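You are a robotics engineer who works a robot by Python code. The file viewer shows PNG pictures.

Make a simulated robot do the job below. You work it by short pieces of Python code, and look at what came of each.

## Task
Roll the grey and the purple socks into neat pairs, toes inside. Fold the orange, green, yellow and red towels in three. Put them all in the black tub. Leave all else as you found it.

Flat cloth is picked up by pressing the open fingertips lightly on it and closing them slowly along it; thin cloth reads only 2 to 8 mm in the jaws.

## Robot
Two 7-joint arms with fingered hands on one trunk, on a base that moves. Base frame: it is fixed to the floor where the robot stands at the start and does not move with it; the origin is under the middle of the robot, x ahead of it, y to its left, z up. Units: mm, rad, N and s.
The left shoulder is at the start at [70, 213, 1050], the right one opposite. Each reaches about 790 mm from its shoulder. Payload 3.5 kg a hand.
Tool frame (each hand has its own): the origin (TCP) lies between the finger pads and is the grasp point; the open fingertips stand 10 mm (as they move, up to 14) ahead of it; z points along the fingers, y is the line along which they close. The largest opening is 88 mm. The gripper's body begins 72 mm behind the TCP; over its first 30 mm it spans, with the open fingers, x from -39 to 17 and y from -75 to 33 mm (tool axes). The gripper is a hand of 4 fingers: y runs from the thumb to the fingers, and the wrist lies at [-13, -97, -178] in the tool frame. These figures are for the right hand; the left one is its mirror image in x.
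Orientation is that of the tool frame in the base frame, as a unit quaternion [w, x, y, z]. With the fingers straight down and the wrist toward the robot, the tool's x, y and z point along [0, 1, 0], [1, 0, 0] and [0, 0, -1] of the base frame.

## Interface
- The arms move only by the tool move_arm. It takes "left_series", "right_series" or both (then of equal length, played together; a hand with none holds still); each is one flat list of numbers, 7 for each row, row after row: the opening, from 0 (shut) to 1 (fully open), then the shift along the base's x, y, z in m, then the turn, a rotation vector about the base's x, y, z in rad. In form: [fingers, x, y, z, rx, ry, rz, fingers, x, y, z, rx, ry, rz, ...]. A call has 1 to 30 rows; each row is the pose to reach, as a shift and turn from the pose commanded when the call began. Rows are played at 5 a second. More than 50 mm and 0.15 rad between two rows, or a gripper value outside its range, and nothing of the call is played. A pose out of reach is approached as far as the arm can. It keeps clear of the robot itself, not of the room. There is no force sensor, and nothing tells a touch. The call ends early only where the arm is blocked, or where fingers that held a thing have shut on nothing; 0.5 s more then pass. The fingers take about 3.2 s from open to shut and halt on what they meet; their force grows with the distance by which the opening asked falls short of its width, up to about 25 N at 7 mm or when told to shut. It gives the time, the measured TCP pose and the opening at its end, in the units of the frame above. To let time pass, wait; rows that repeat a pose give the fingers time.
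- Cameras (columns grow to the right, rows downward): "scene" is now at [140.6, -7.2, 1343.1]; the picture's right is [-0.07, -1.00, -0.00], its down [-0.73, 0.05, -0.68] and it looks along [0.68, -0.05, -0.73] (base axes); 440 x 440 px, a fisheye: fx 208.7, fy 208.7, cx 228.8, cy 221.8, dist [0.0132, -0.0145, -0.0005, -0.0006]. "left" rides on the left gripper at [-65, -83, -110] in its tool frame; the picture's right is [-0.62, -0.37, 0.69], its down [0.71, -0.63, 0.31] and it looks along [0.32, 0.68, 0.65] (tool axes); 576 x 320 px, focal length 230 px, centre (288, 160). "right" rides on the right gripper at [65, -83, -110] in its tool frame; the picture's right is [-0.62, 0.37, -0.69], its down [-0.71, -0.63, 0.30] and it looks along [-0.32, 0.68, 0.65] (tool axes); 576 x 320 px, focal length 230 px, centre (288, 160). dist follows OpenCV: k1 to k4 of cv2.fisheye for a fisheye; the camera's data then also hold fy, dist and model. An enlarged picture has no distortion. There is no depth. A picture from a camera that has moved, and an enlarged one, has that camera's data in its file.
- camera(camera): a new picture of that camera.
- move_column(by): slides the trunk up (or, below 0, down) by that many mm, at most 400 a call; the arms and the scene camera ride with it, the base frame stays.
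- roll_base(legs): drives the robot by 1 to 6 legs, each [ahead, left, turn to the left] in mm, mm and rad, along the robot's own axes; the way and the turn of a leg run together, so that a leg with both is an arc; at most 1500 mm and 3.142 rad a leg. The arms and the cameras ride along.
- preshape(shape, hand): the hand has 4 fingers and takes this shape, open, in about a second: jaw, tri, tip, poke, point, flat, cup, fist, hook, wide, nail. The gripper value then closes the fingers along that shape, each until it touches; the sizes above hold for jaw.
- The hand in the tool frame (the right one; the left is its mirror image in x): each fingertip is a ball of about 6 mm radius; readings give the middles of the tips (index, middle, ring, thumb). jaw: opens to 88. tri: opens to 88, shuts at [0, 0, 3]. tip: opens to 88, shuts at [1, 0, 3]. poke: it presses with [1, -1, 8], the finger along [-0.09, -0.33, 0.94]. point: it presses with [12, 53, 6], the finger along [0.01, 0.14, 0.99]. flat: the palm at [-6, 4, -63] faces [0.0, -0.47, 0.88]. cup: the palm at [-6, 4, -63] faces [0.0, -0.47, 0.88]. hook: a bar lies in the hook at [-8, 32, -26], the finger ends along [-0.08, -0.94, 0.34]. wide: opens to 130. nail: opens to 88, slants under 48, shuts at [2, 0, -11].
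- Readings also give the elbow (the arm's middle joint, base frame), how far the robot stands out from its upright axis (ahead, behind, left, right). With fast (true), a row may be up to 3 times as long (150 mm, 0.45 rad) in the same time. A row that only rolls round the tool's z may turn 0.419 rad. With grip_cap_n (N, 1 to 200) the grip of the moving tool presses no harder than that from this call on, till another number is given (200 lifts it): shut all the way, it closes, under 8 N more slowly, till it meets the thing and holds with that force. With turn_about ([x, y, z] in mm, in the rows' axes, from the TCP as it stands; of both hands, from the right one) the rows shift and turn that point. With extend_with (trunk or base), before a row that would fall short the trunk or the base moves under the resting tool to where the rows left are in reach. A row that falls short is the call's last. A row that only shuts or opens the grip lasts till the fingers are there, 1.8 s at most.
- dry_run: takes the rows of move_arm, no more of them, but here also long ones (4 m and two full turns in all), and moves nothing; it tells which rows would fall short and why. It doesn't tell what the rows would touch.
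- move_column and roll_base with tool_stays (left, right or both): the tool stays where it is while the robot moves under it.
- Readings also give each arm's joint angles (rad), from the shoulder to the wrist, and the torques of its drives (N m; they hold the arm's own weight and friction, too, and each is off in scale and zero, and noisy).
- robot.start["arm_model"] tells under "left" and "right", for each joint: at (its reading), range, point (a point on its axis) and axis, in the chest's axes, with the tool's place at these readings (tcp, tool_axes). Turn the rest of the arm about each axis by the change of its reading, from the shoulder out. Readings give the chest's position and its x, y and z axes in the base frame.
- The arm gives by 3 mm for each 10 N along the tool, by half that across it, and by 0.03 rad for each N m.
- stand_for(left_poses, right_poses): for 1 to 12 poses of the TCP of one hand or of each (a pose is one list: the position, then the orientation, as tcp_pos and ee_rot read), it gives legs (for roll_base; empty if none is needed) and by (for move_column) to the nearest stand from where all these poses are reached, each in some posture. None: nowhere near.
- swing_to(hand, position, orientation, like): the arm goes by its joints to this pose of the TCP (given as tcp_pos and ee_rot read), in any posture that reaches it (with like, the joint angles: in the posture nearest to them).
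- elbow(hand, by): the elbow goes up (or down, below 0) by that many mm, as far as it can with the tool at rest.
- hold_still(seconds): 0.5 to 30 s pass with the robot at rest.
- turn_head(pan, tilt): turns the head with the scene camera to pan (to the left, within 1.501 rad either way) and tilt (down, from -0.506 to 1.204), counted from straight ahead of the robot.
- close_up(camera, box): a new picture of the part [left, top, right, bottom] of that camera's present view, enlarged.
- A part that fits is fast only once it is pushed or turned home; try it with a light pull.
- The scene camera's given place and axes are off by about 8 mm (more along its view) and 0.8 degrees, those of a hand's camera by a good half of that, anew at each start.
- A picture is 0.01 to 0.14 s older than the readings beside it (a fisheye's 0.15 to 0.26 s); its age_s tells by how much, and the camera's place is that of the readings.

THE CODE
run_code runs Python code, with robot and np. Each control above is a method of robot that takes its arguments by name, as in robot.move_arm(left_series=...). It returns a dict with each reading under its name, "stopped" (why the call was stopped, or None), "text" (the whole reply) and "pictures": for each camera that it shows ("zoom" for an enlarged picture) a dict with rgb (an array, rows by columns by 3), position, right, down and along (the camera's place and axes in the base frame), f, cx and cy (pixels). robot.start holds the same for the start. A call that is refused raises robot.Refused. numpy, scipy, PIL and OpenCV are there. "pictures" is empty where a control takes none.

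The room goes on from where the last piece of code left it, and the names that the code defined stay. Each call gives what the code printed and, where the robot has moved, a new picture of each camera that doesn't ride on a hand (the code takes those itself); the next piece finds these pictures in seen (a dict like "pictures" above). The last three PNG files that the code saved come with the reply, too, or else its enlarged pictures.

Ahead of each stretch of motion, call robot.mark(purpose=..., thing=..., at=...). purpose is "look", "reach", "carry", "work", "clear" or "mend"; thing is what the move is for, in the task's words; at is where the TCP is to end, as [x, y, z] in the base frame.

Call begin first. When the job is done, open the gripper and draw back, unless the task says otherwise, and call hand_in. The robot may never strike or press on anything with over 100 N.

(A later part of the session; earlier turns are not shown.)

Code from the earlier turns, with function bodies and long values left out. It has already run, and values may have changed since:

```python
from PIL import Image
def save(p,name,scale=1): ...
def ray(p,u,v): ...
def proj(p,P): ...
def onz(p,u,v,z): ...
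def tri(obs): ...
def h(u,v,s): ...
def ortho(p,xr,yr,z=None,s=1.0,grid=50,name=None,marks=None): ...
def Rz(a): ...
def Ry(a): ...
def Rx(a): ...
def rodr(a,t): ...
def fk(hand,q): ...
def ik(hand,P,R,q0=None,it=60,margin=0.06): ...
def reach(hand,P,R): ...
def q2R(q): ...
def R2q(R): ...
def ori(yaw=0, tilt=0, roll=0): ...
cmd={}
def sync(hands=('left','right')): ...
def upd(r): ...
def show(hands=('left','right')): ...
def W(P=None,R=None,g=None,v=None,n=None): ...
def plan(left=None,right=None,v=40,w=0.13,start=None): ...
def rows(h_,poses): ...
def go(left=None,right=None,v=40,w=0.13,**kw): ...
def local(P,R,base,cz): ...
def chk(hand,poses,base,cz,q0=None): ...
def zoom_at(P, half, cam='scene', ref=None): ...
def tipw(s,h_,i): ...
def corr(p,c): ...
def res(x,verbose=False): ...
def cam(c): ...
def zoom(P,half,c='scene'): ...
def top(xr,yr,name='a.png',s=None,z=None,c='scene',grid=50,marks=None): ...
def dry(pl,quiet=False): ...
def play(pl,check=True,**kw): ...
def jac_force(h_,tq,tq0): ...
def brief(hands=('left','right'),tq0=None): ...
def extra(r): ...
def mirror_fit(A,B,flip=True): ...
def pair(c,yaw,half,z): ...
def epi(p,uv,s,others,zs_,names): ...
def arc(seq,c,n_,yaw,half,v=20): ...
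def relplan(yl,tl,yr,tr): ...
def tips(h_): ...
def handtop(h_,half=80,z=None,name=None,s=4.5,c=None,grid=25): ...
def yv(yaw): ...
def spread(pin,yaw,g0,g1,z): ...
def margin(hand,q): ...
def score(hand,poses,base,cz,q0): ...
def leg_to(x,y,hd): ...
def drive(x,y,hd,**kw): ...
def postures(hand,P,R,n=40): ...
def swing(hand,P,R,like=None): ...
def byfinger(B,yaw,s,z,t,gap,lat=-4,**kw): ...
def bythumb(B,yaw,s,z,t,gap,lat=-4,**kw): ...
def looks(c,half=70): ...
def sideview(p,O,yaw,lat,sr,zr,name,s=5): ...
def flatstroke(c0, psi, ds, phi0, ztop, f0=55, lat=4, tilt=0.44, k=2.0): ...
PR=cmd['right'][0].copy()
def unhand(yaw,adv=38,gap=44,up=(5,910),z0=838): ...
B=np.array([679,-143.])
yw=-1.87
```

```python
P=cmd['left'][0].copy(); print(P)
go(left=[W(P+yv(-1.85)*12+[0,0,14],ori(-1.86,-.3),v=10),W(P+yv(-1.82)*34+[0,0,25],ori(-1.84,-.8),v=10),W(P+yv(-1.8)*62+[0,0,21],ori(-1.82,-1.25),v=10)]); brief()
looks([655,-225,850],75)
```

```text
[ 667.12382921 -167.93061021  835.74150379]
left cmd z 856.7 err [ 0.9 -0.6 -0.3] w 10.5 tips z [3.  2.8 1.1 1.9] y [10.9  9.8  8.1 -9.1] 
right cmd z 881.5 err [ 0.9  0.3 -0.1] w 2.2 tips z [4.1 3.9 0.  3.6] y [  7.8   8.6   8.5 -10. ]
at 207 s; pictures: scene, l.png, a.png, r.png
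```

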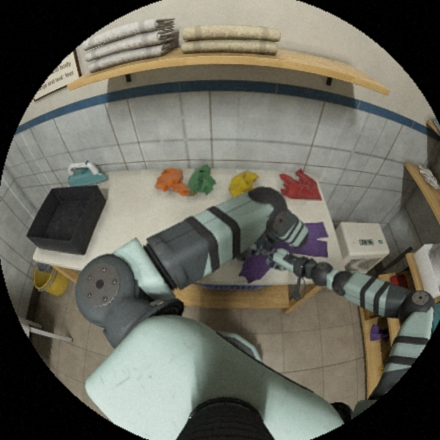

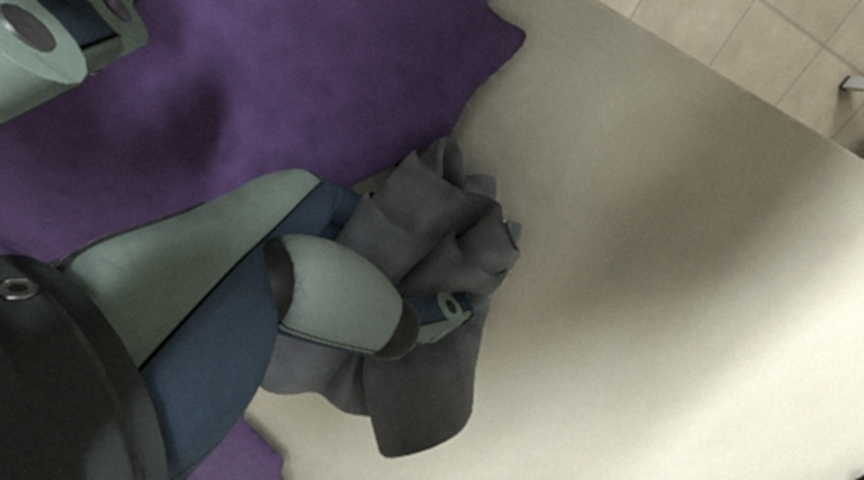

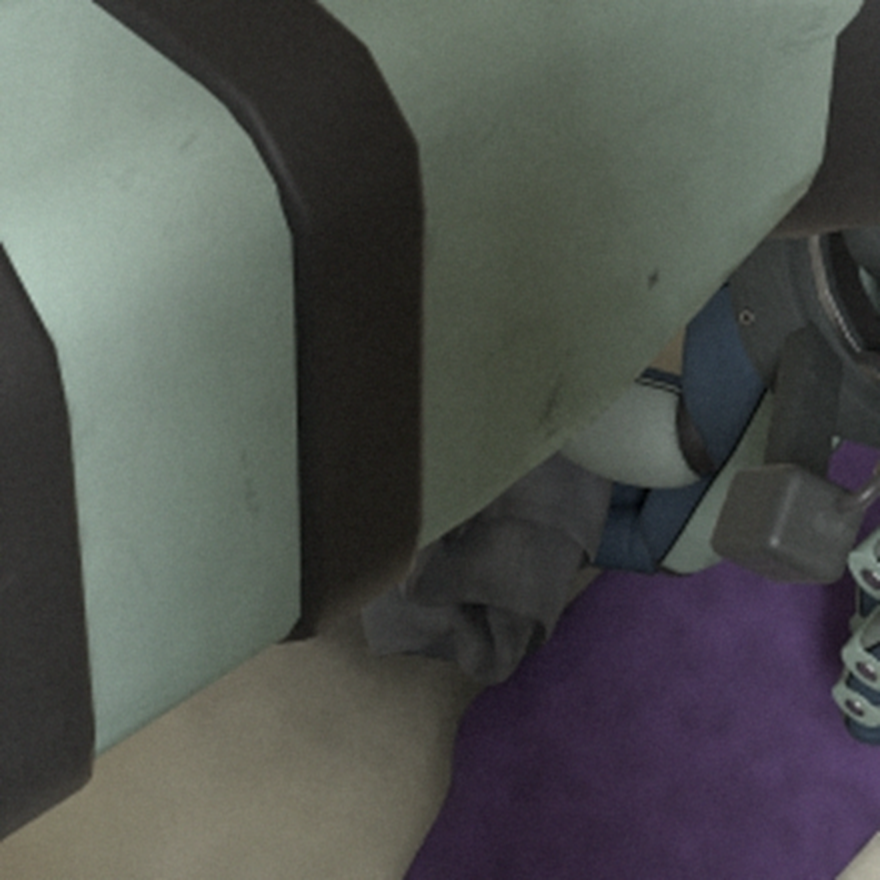

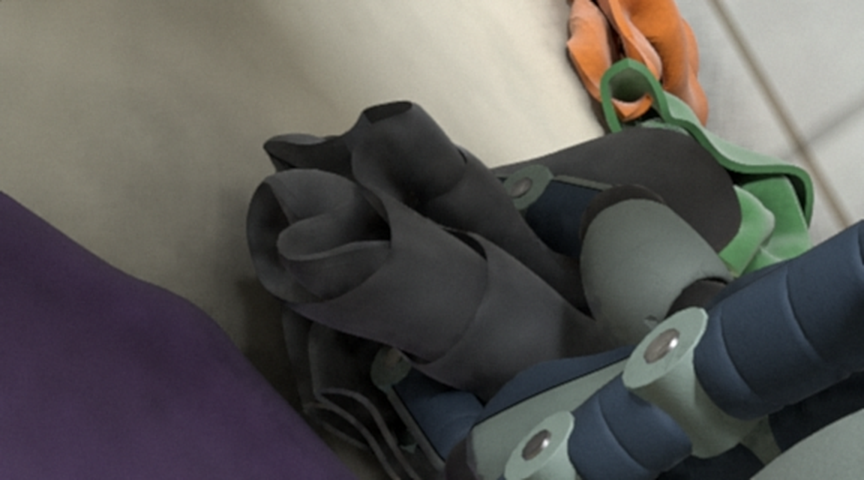

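```python
PR=cmd['right'][0].copy()
go(left=unhand(-1.82,adv=46,gap=50,up=(5,918)),right=[W(PR+[-15,-45,5],v=20)]); brief()
looks([660,-215,845],75); top((560,800),(-330,-90),z=840,grid=25,name='b.png');
```

```text
left cmd z 916.9 err [ 0.7  1.3 -0.1] w 71.7 tips z [ 4.7  3.3 -0.3  2.8] y [ 40.4  41.5  40.7 -42.3] 
right cmd z 886.5 err [1.2 1.5 0.2] w 2.2 tips z [4.1 3.9 0.  3.6] y [  7.8   8.6   8.5 -10. ]
at 211 s; pictures: scene, a.png, r.png, b.png
```

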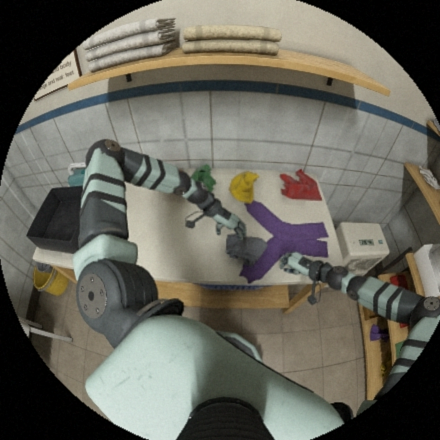

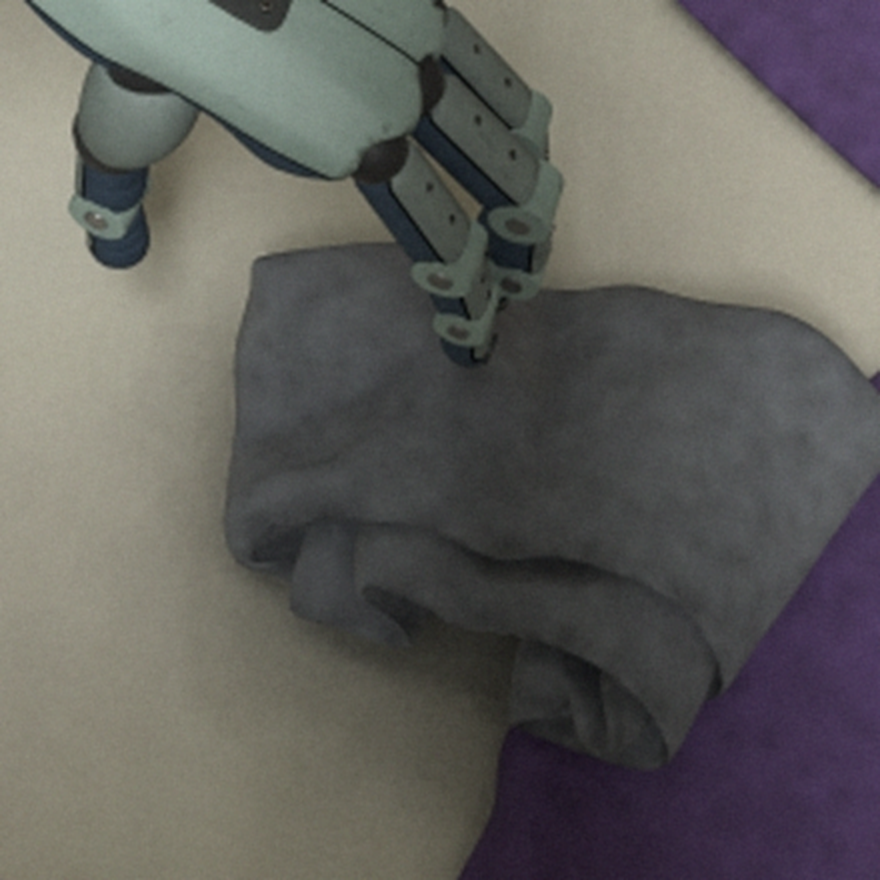

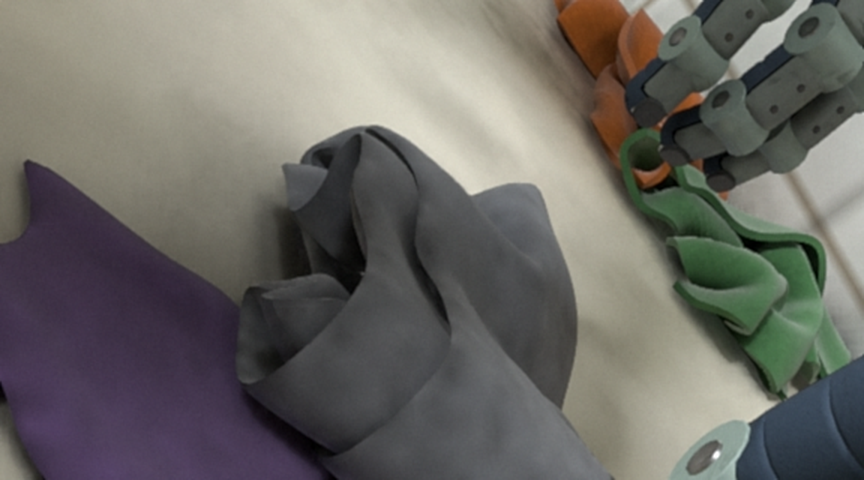

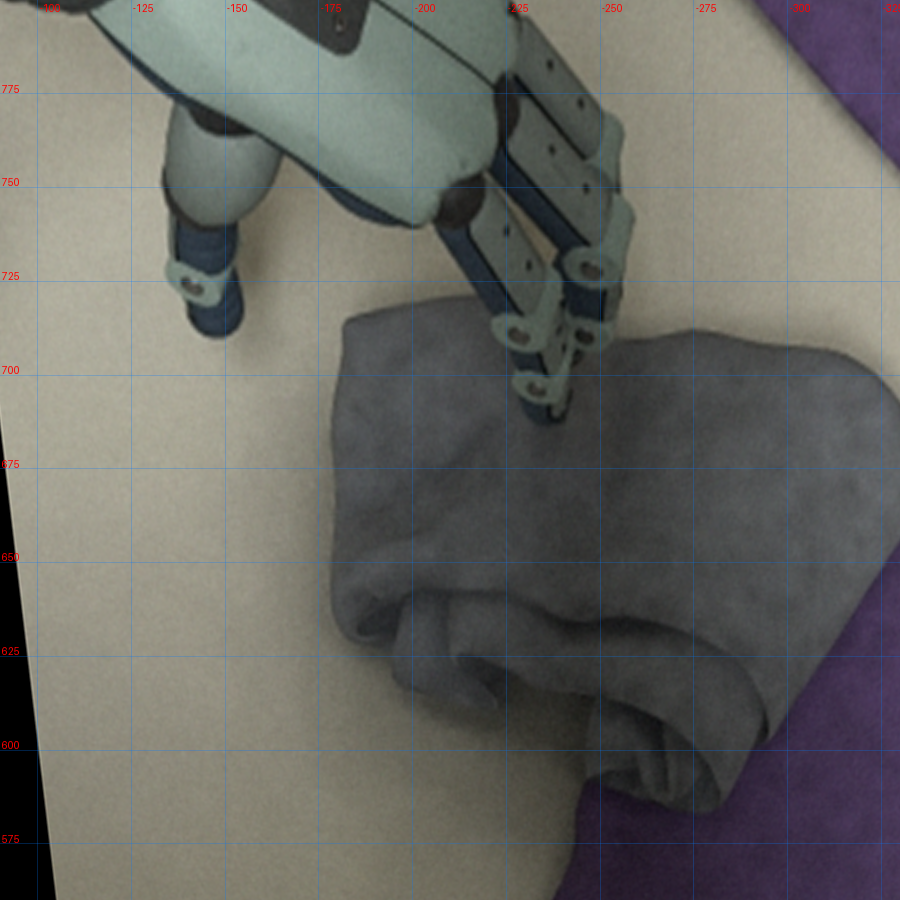

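```python
robot.mark(purpose='mend',thing='grey socks',at=[655,-250,855])
def ctr(C,yaw,s,z,t,gap,lat=-4,**kw):
    R=ori(yaw,t); return W(np.r_[C,z]+yv(yaw)*s+ori(yaw)[:,0]*lat,R,gap/88,**kw)
C=np.array([645,-287.]); yw=-2.0
pl=plan(left=[ctr(C,yw,0,905,.25,80,v=20),ctr(C,yw,0,850,.25,78,v=12),ctr(C,yw,0,846,.25,24,n=9)])
play(pl,grip_cap_n=8); brief(['left'])
looks([650,-265,845],75)
```

```text
left cmd z 846.0 err [-0.3  0.  -0.1] w 22.6 tips z [1.2 3.1 0.8 1.2] y [ 16.9  17.   15.  -11.3]
at 218 s; pictures: scene, l.png, a.png, r.png
```

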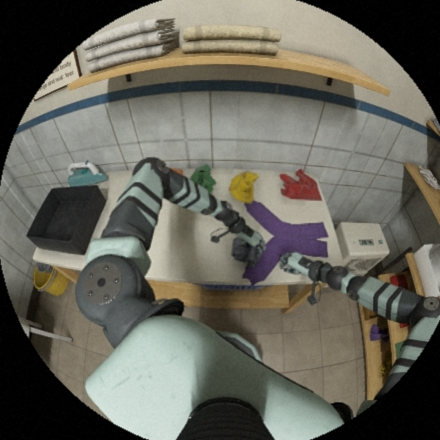

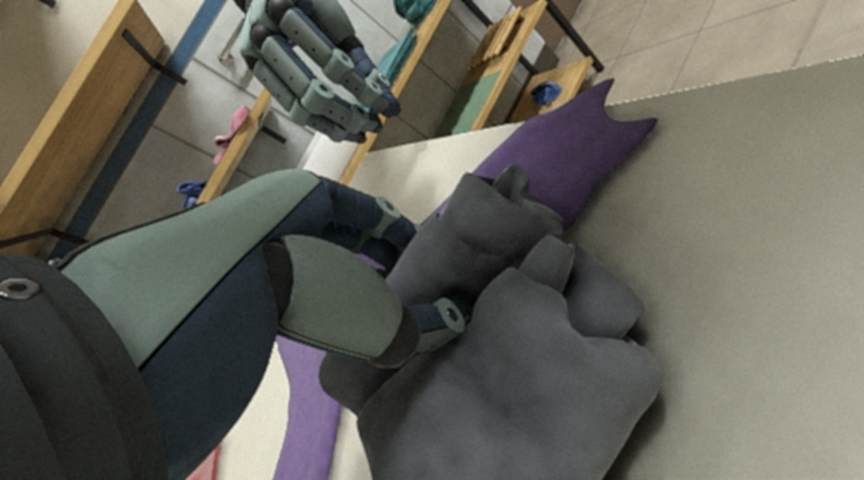

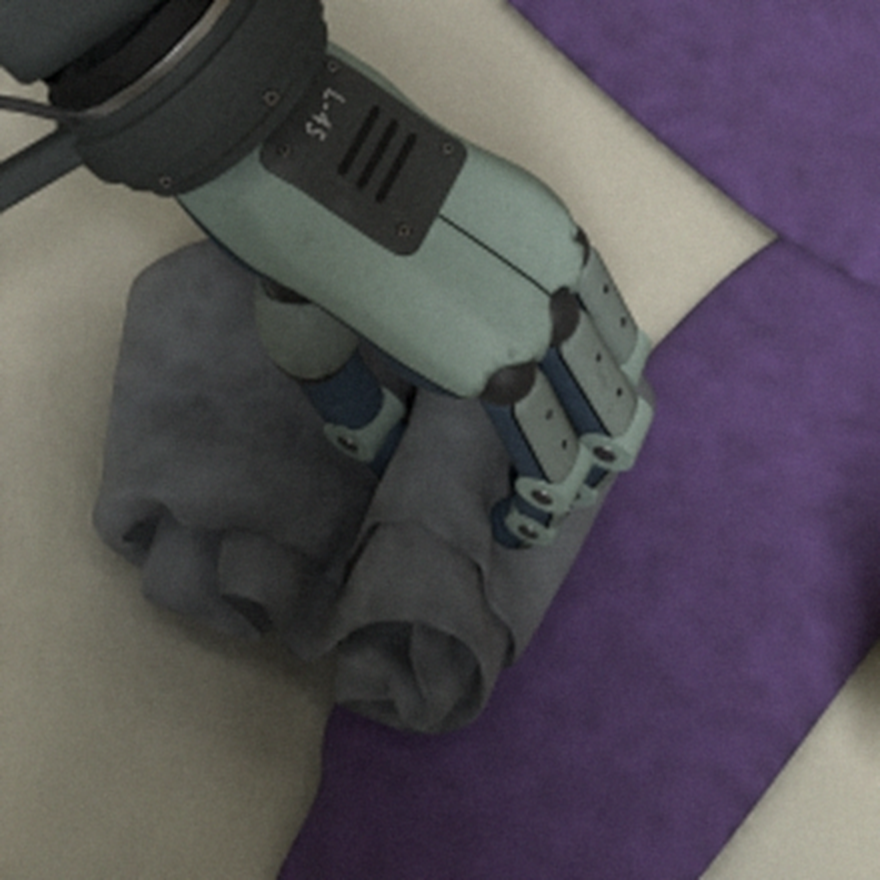

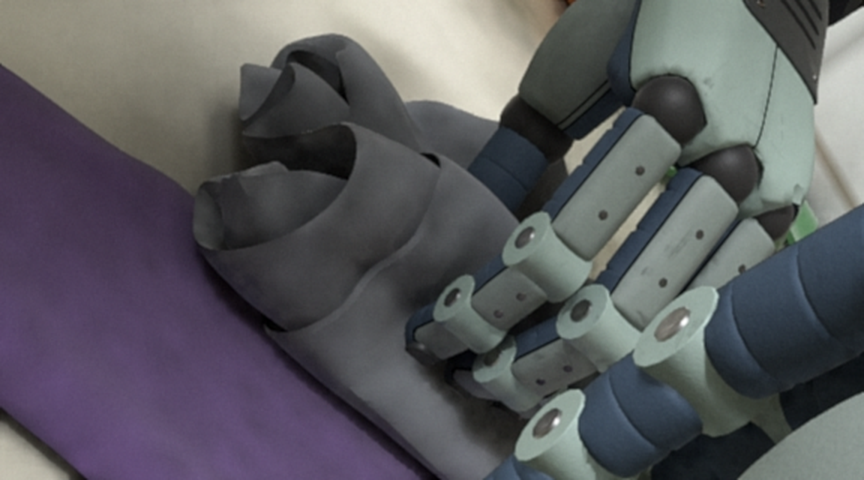

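```python
go(left=[ctr(C,yw,0,846,.25,12,n=2),ctr(C,yw,-12,880,0,12,v=14),ctr(C+[0,0],-1.95,-55,900,-.3,12,v=16),ctr([655,-190],-1.85,0,892,-.5,12,v=16),ctr([668,-135],-1.8,0,868,-.6,12,v=16),ctr([674,-110],-1.8,0,850,-.6,12,v=12)]); brief(['left'])
looks([670,-140,845],85); top((560,800),(-290,-50),z=835,grid=25,name='b.png');
```

```text
left cmd z 850.0 err [-0.2 -0.4  0.1] w 8.2 tips z [2.4 2.9 1.4 4.2] y [ 13.5  10.3   6.1 -13.5]
at 224 s; pictures: scene, a.png, r.png, b.png
```

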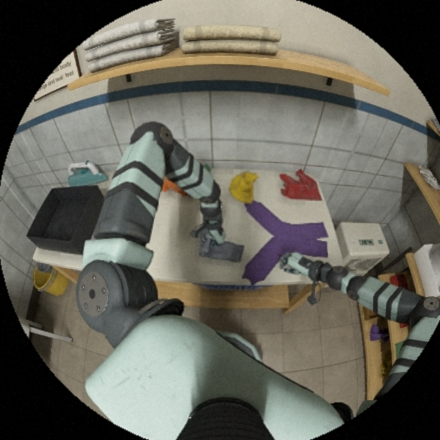

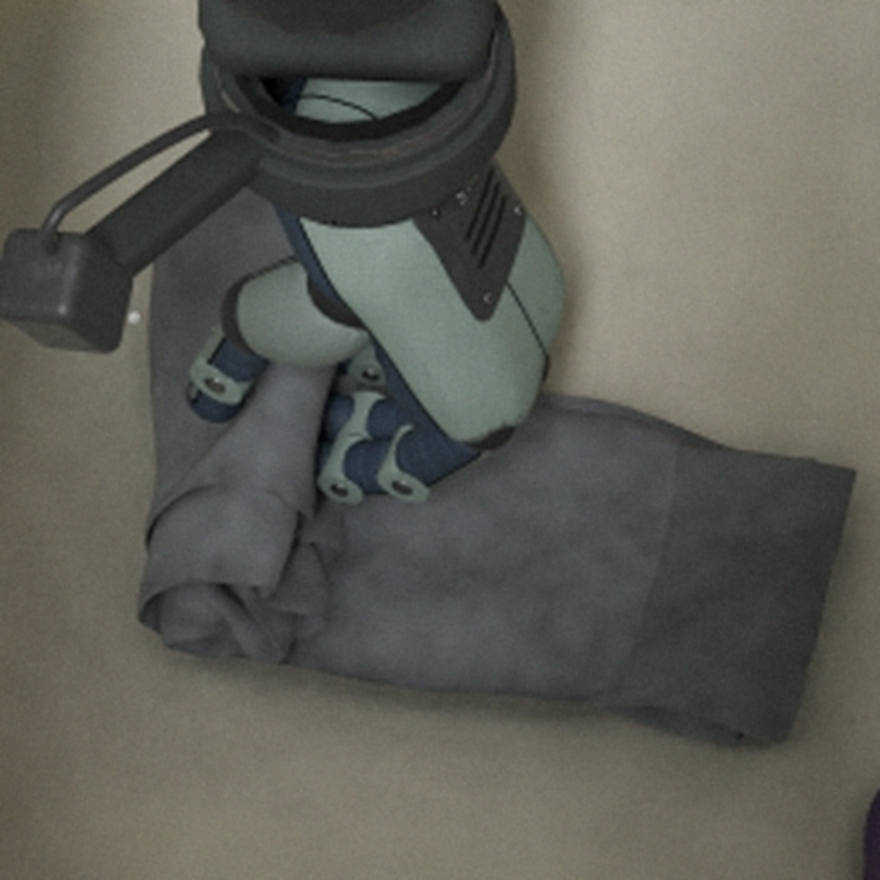

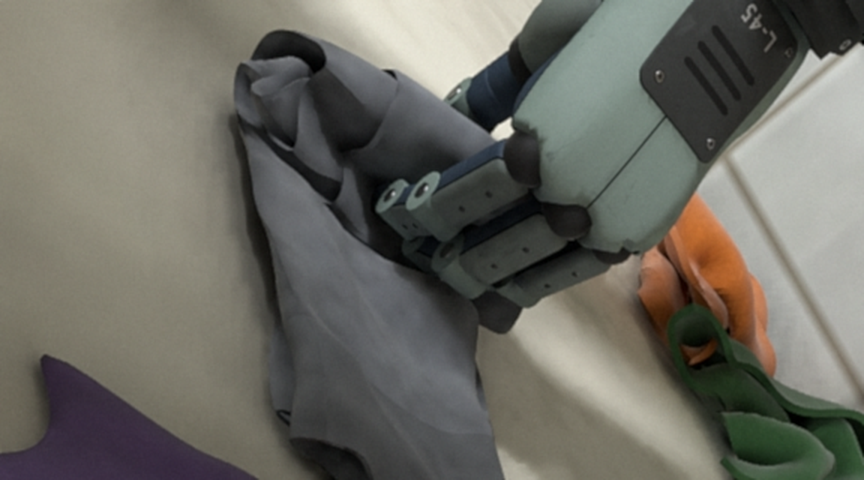

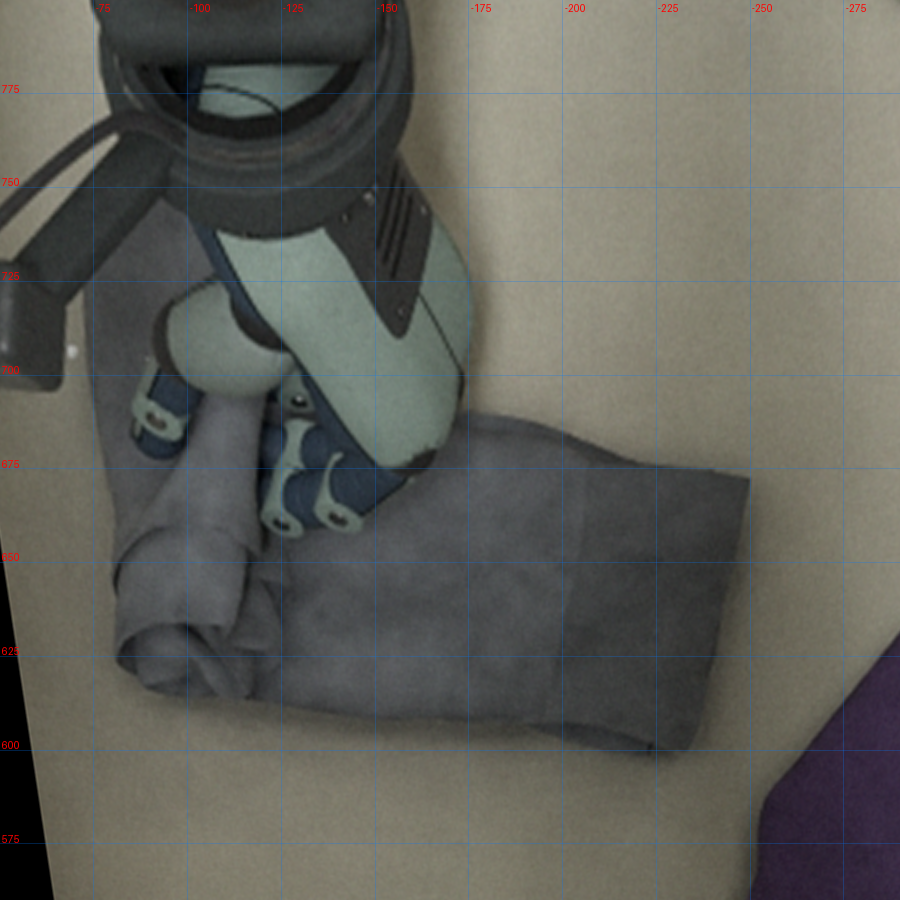

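```python
robot.mark(purpose='work',thing='grey socks',at=[660,-200,850])
C=np.array([674,-110.]); yw=-1.78
go(left=[ctr(C,yw,24,851,-.92,12,lat=-8,v=8),ctr(C,yw,26,858,-.7,44,lat=-8,n=5),ctr(C,yw,26,860,-.25,76,lat=-8,n=6),ctr(C,yw,22,856,.35,82,lat=-6,n=5)]); brief(['left'])
looks([665,-150,845],80); top((560,800),(-290,-50),z=838,grid=25,name='b.png');
```

```text
left cmd z 856.0 err [ 0.9 -0.1 -0.2] w 77.8 tips z [ 2.8  2.7 -0.2 -0.1] y [ 46.3  46.4  47.  -52.9]
at 229 s; pictures: scene, a.png, r.png, b.png
```

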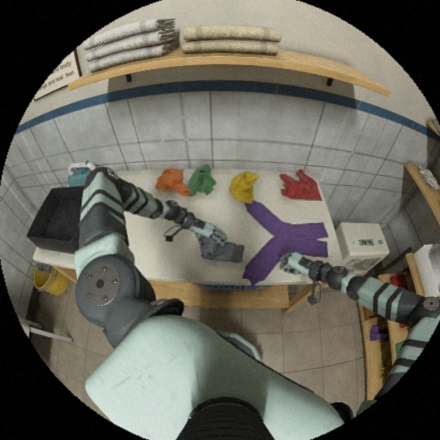

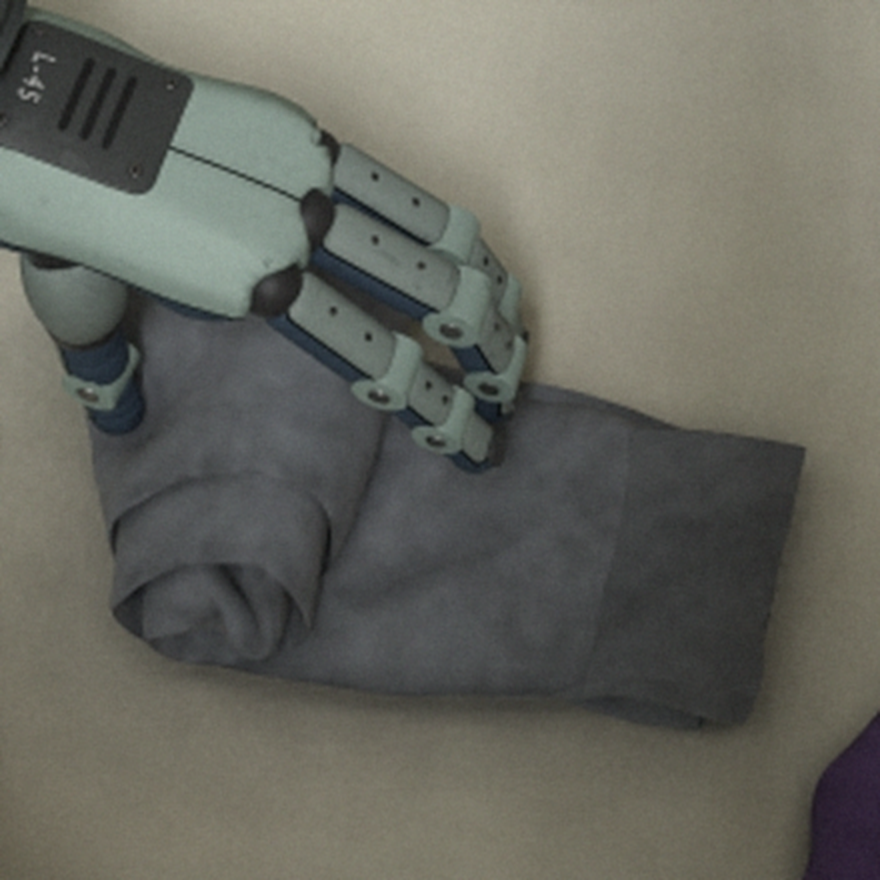

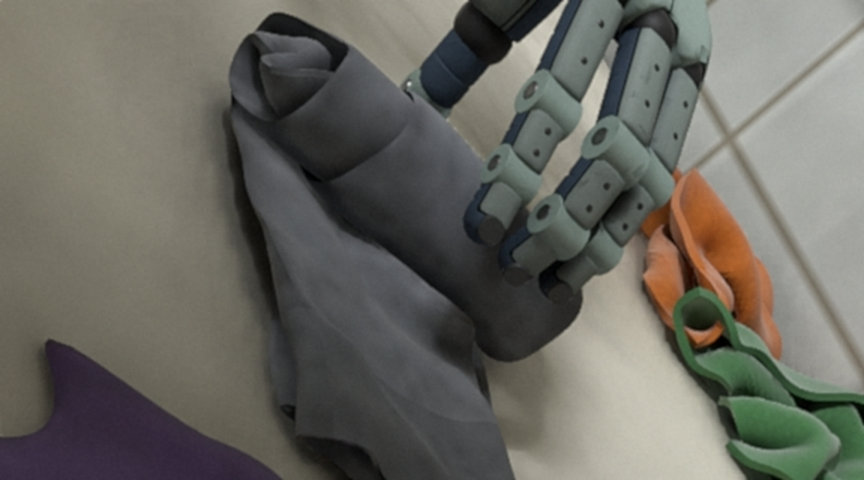

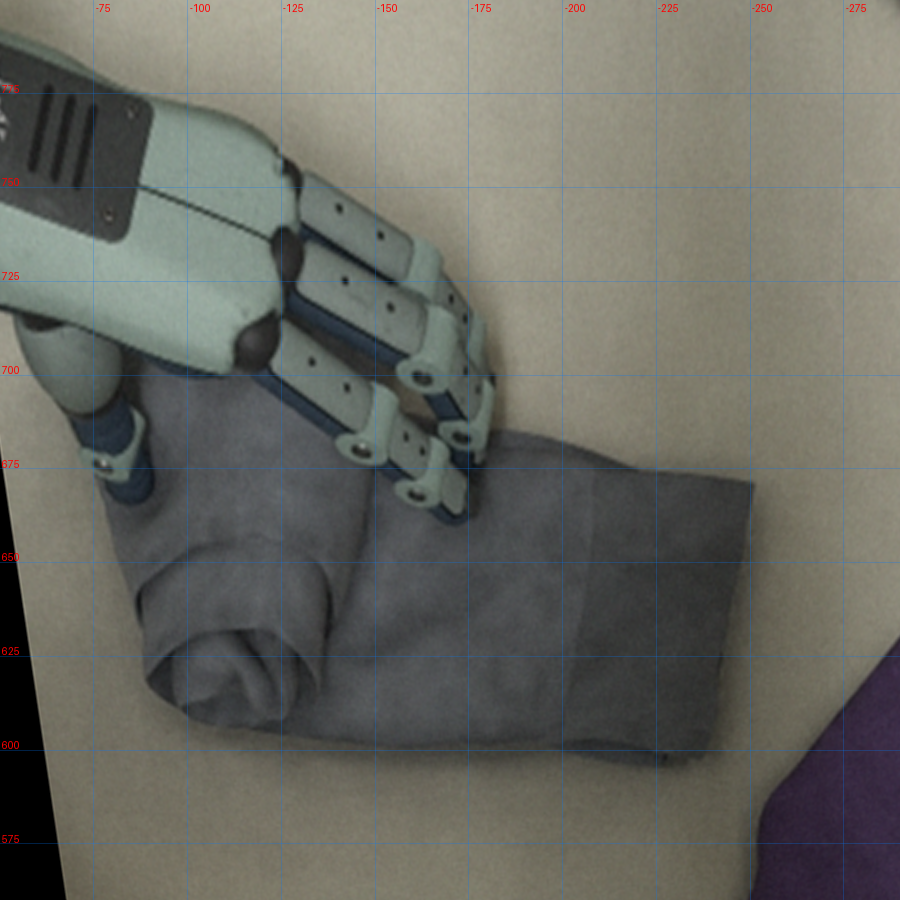

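```python
B=np.array([668,-76.]); yw=-1.7
go(left=[bythumb(B,yw,-12,848,.25,80,lat=0,v=12),bythumb(B,yw,-11,829,.3,78,lat=0,v=12),ctr(B,yw,30,842,.35,14,lat=0,n=10)],grip_cap_n=8); brief(['left'])
go(left=[ctr(B,yw,44,854,-.1,14,lat=-2,v=10),ctr(B,-1.73,68,860,-.55,14,lat=-5,v=10),ctr(B,-1.76,96,852,-.95,14,lat=-8,v=10)]); brief(['left'])
save(zoom([660,-170,845],80),'c.png',2)
go(left=[ctr(B,-1.76,98,860,-.72,46,lat=-8,n=5),ctr(B,-1.76,98,866,-.25,80,lat=-8,n=6),ctr(B,-1.76,84,874,.25,86,lat=-8,n=4)]); brief(['left'])
looks([660,-170,845],80); top((560,800),(-290,-50),z=838,grid=25,name='b.png'); Image.open('c.png').save('c.png')
```

```text
left cmd z 842.0 err [-0.   0.2  0.1] w 19.1 tips z [ 3.   3.1 -0.1  2.7] y [ 13.9  15.1  13.9 -18.4] 
left cmd z 852.0 err [-0.6  0.2  0. ] w 14.1 tips z [4.4 3.  1.1 2.8] y [ 11.   13.1   5.7 -17.1] 
left cmd z 874.0 err [ 0.2 -0.  -0.2] w 80.5 tips z [ 2.2  3.1 -0.5  1.4] y [ 47.8  48.1  48.6 -49.6]
at 239 s; pictures: scene, r.png, b.png, c.png
```

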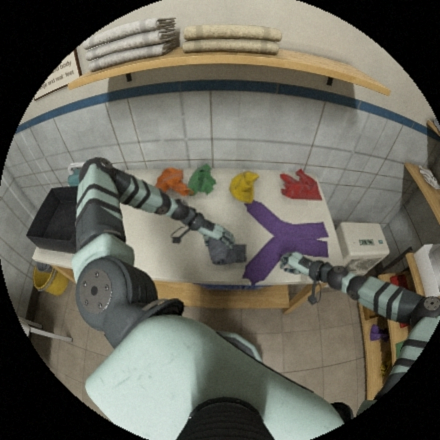

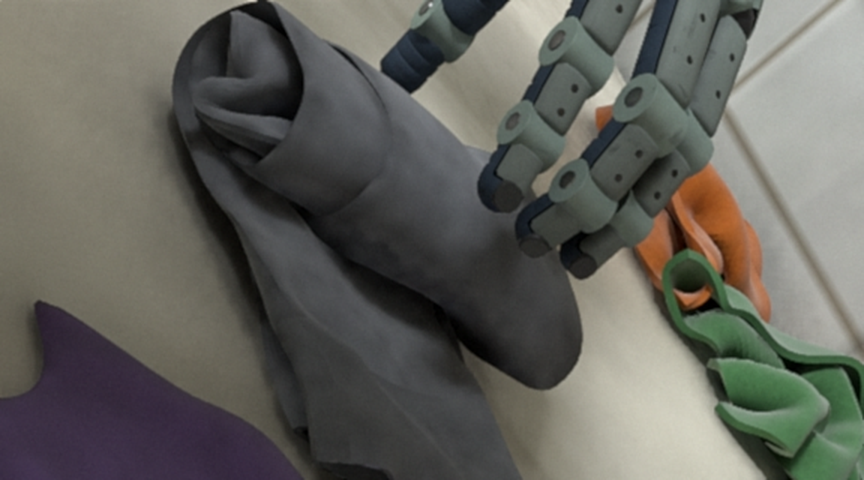

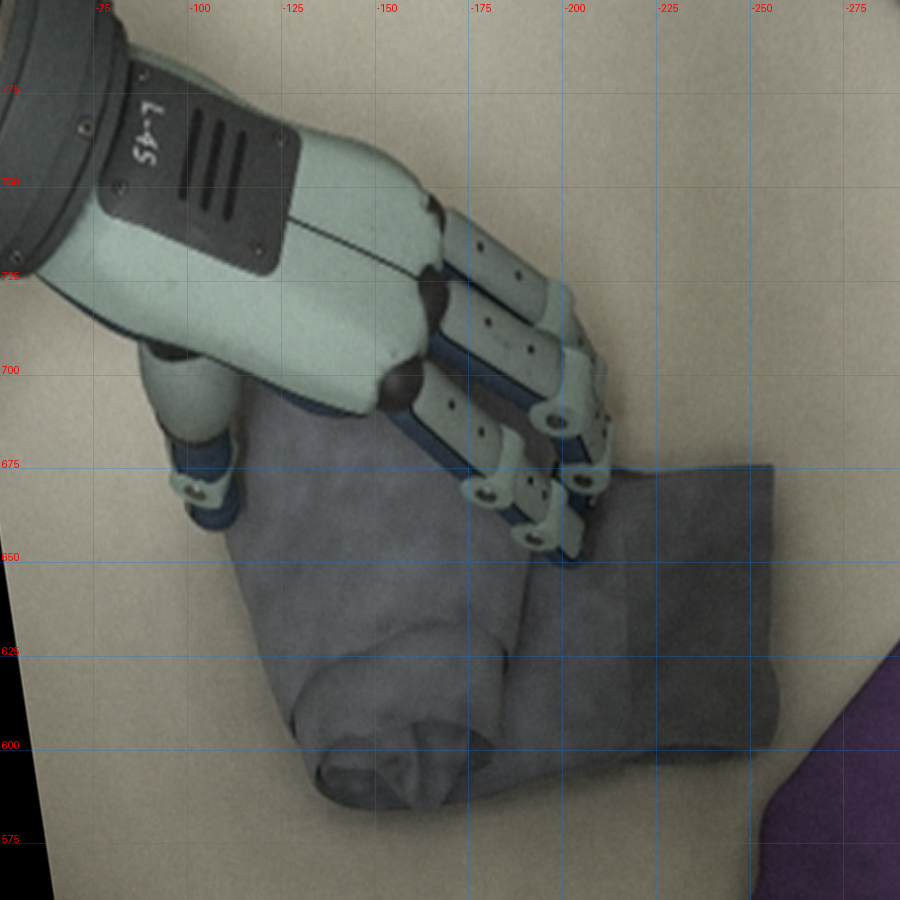

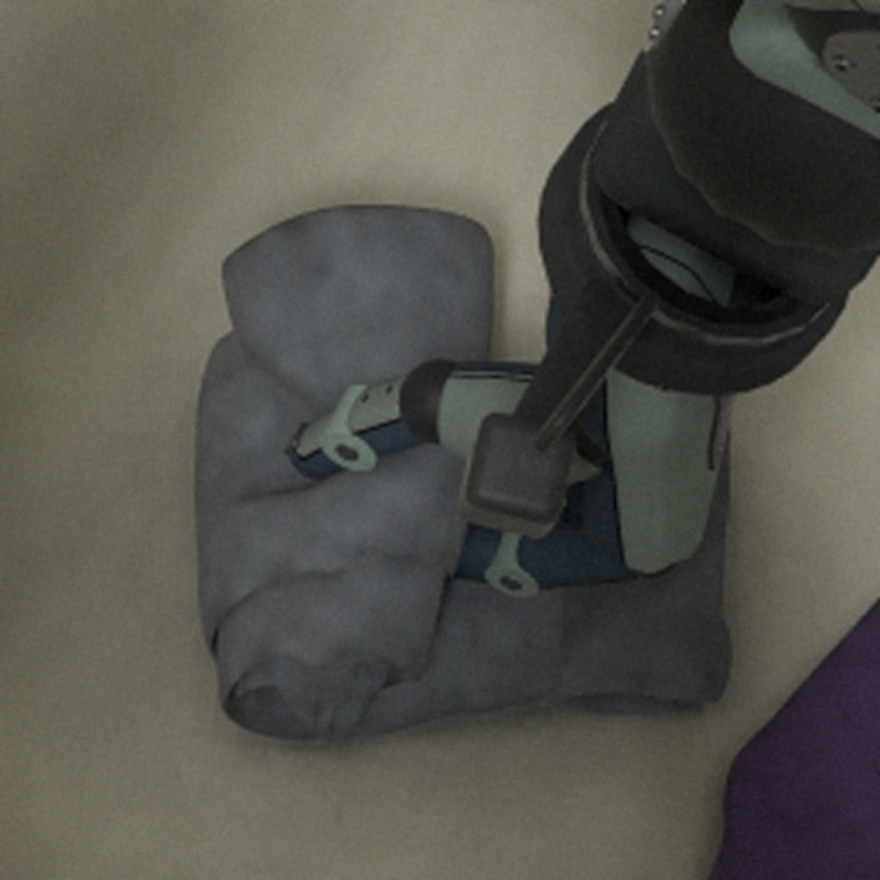

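```python
def bite(B,yw,yw2,mid=32,adv=66,back=0,lat2=0,gap0=82,gap=14,t1=-.95,pic=None):
    B=np.array(B,float)
    go(left=[bythumb(B,yw,-12,850,.25,gap0,lat=0,v=14),bythumb(B,yw,-11,829,.3,gap0,lat=0,v=12),ctr(B,yw,mid,842,.35,gap,lat=0,n=10)],grip_cap_n=8); brief(['left'])
    ws=[]
    if back: ws.append(ctr(B,yw,mid-back,848,.2,gap,lat=0,v=15)); B=B-yv(yw)[:2]*back
    ws+=[ctr(B,yw,mid+adv*.2,854,-.12,gap,lat=lat2*.2,v=10),ctr(B,(yw+yw2)/2,mid+adv*.58,860,-.55,gap,lat=lat2*.6,v=10),ctr(B,yw2,mid+adv,852,t1,gap,lat=lat2,v=10)]
    go(left=ws); brief(['left']); c=cmd['left'][0].copy()
    if pic: save(zoom(c,80),pic,2)
    s=mid+adv+2
    go(left=[ctr(B,yw2,s,860,-.72,46,lat=lat2,n=5),ctr(B,yw2,s,866,-.25,80,lat=lat2,n=6),ctr(B,yw2,s-14,876,.25,86,lat=lat2,n=4)])
    return c
c=bite([652,-113],-1.5,-1.58,mid=34,adv=68,back=75,pic='c.png')
looks(c-[0,-12,5],80); top((560,800),(-270,-30),z=838,grid=25,name='b.png'); Image.open('c.png').save('c.png')
```

```text
left cmd z 842.0 err [ 0.5  0.3 -0.2] w 15.0 tips z [4.  4.2 0.3 3.5] y [ 15.6  14.6  13.7 -16.2] 
left cmd z 852.0 err [ 0.  -0.3 -0.7] w 12.6 tips z [ 3.5  3.4 -0.3  3.3] y [ 11.9  13.3   7.1 -14.5]
at 252 s; pictures: scene, r.png, b.png, c.png
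```

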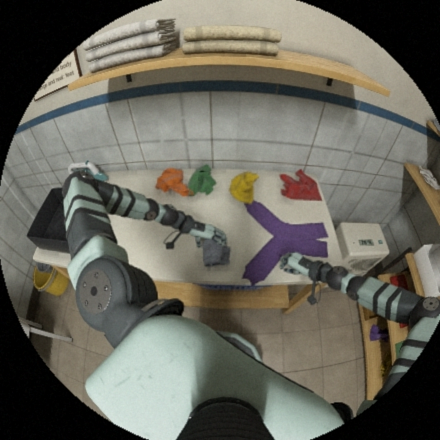

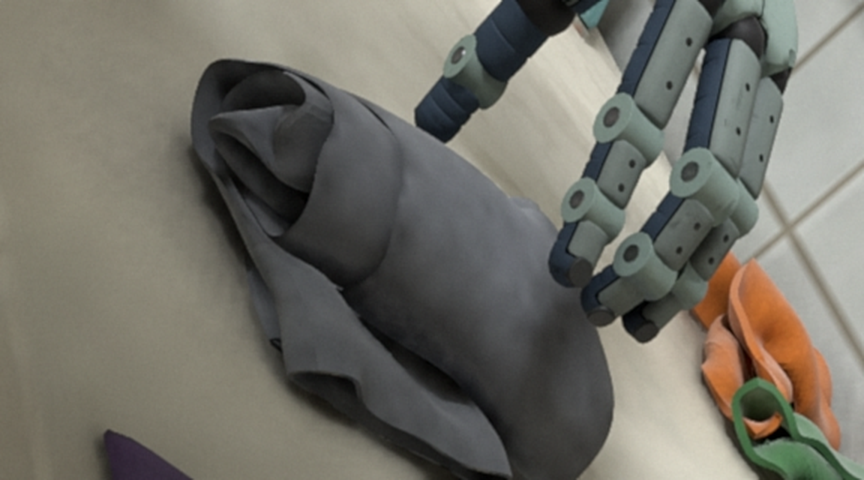

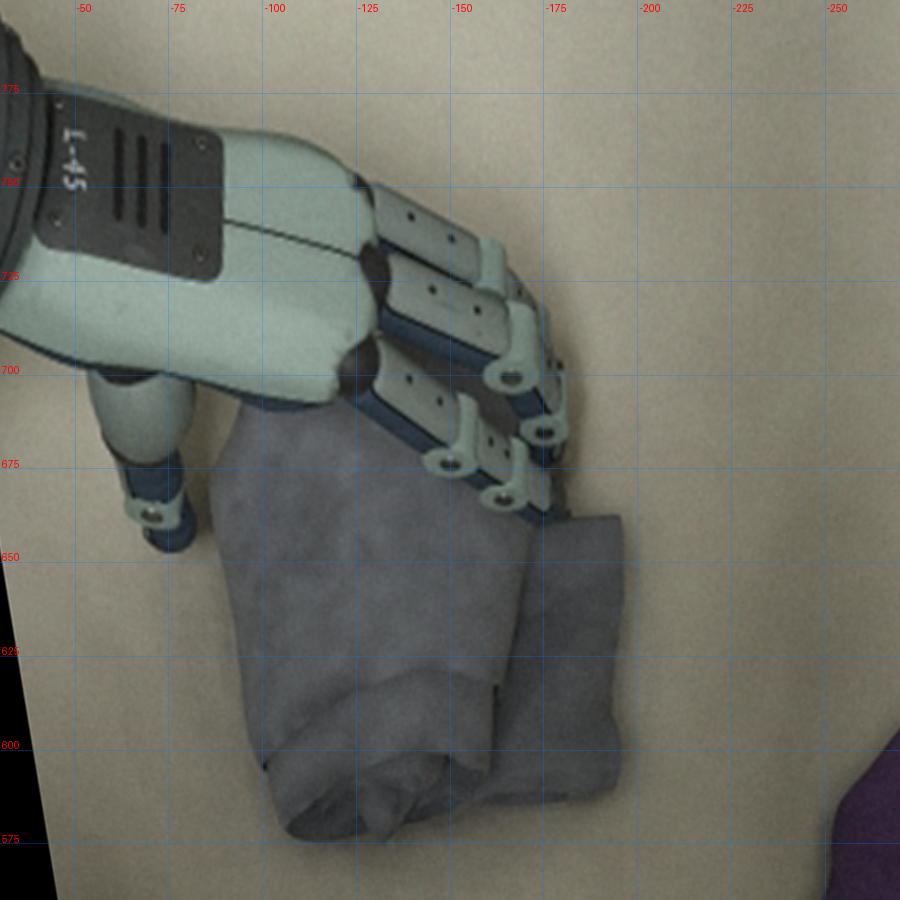

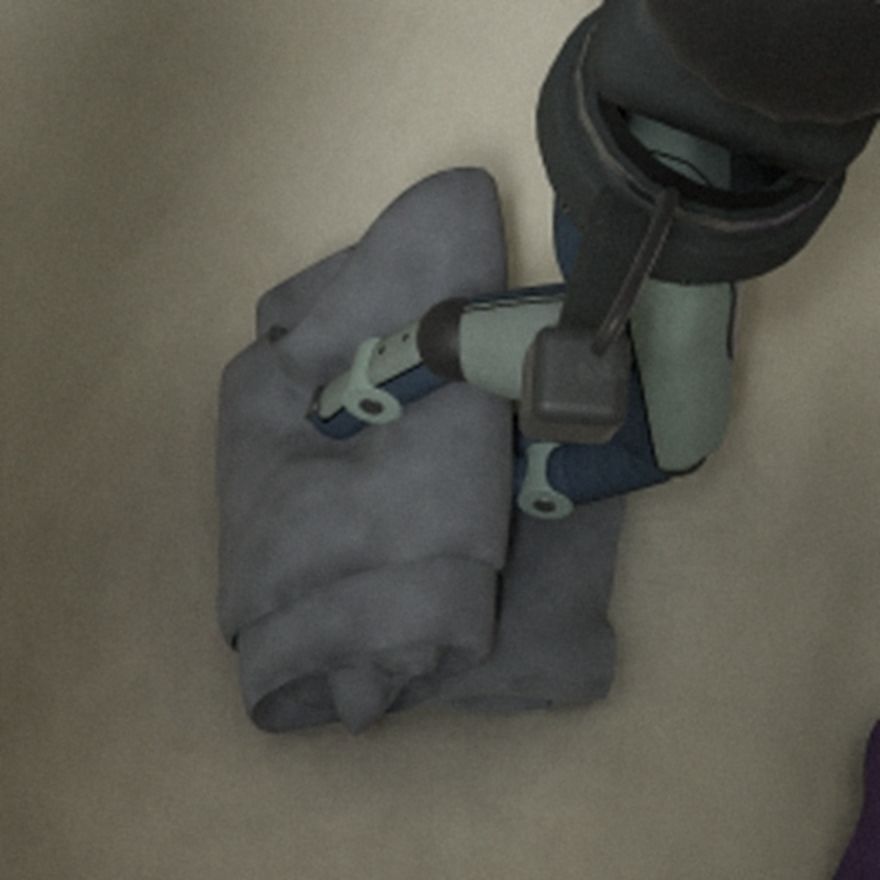

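```python
c=bite([642,-91],-1.56,-1.58,mid=35,adv=68,pic='c.png')
go(left=[W(cmd['left'][0]+[10,30,60],ori(-1.4,.1),v=25)])
looks(c-[0,-12,5],80); top((540,780),(-290,-50),z=842,grid=25,name='b.png'); Image.open('c.png').save('c.png')
```

```text
left cmd z 842.0 err [0.2 0.2 0.5] w 19.1 tips z [4.5 2.8 0.5 1.8] y [ 14.9  15.9  11.5 -17.8] 
left cmd z 852.0 err [ 0.  -0.9  0.2] w 13.7 tips z [4.2 3.5 1.1 2.4] y [ 11.2  12.2   7.4 -16.5]
at 264 s; pictures: scene, r.png, b.png, c.png
```

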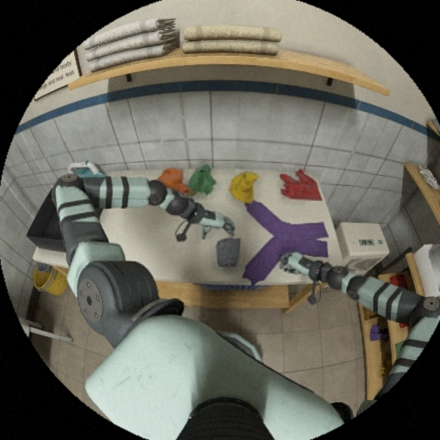

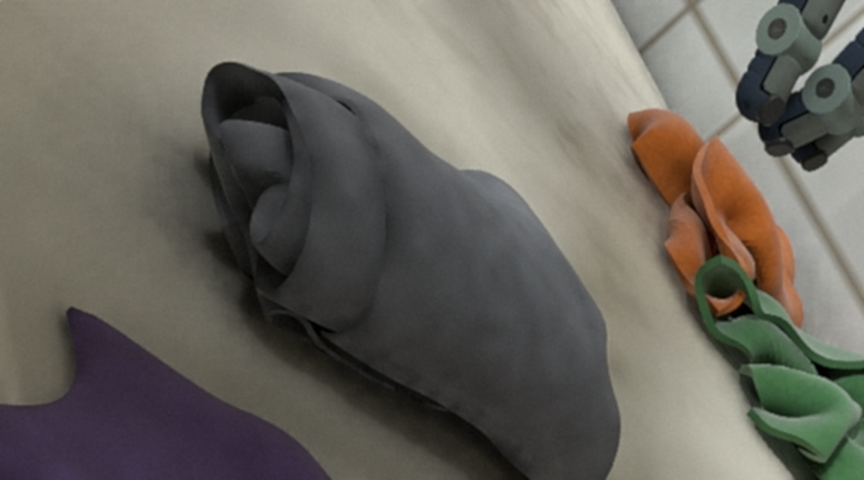

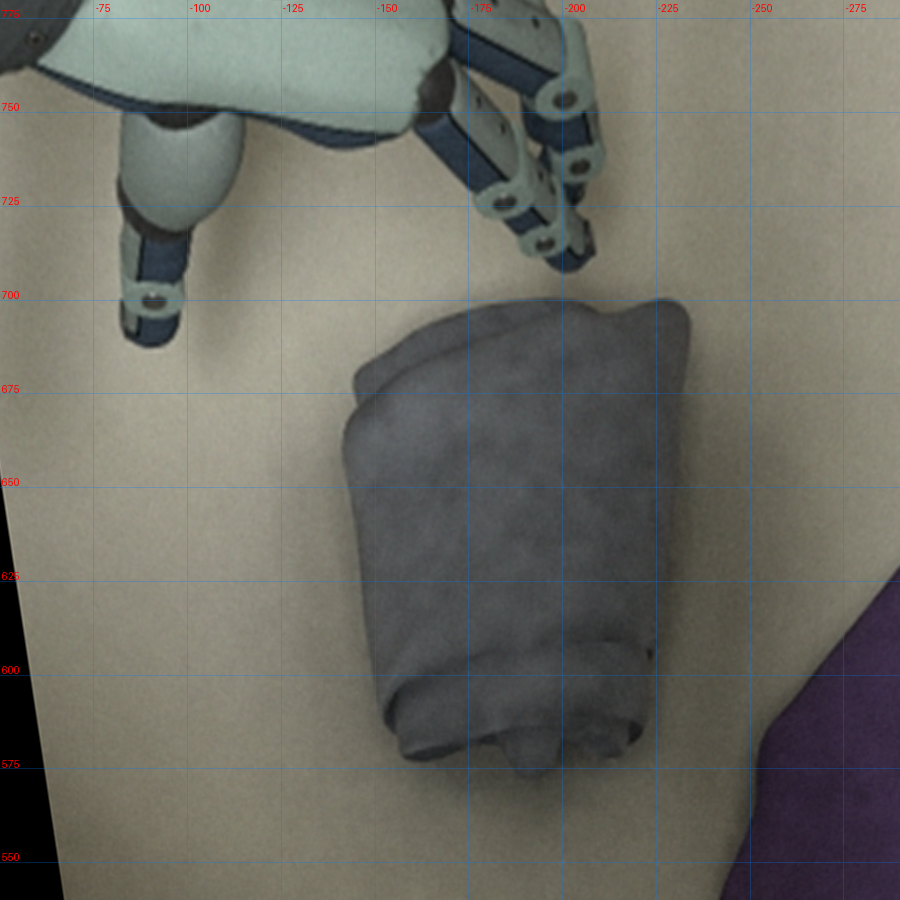

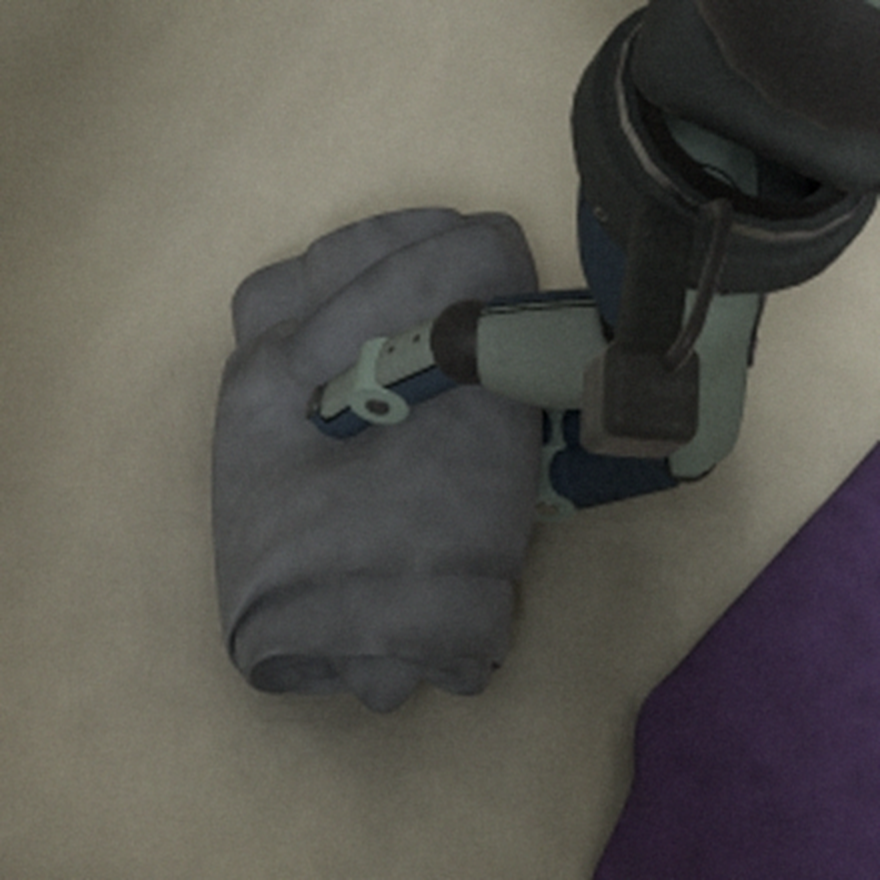

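```python
robot.mark(purpose='reach',thing='far purple sock',at=[905,-322,830])
drive(262,-460,0)
upd(robot.turn_head(pan=0.0,tilt=0.95)); show()
top((490,1000),(-690,-180),grid=25);
```

```text
base [255.9, -457.9, 0.008]
left tcp [ 663.1 -154.8  935.1] err [0.3 0.  0. ] rot err [-0.     0.     0.003] w 82.0 
   q [2.161, 1.484, 0.49, 2.063, 0.393, -0.058, -1.915] tq [6.21, -5.73, 5.5, 1.51, -0.95, -0.15, 0.06]
right tcp [ 718.8 -402.   886.5] err [ 0.2  0.1 -0.1] rot err [0. 0. 0.] w 2.2 
   q [1.517, 0.351, 0.785, 1.548, -0.209, -0.18, -1.74] tq [13.35, 0.04, 4.0, 0.53, -0.93, -0.14, -0.07]
t 267.8 base [255.9, -457.9, 0.008] chest [263.1, -453.8, 1259.0] stopped None
at 268 s; pictures: scene, a.png
```

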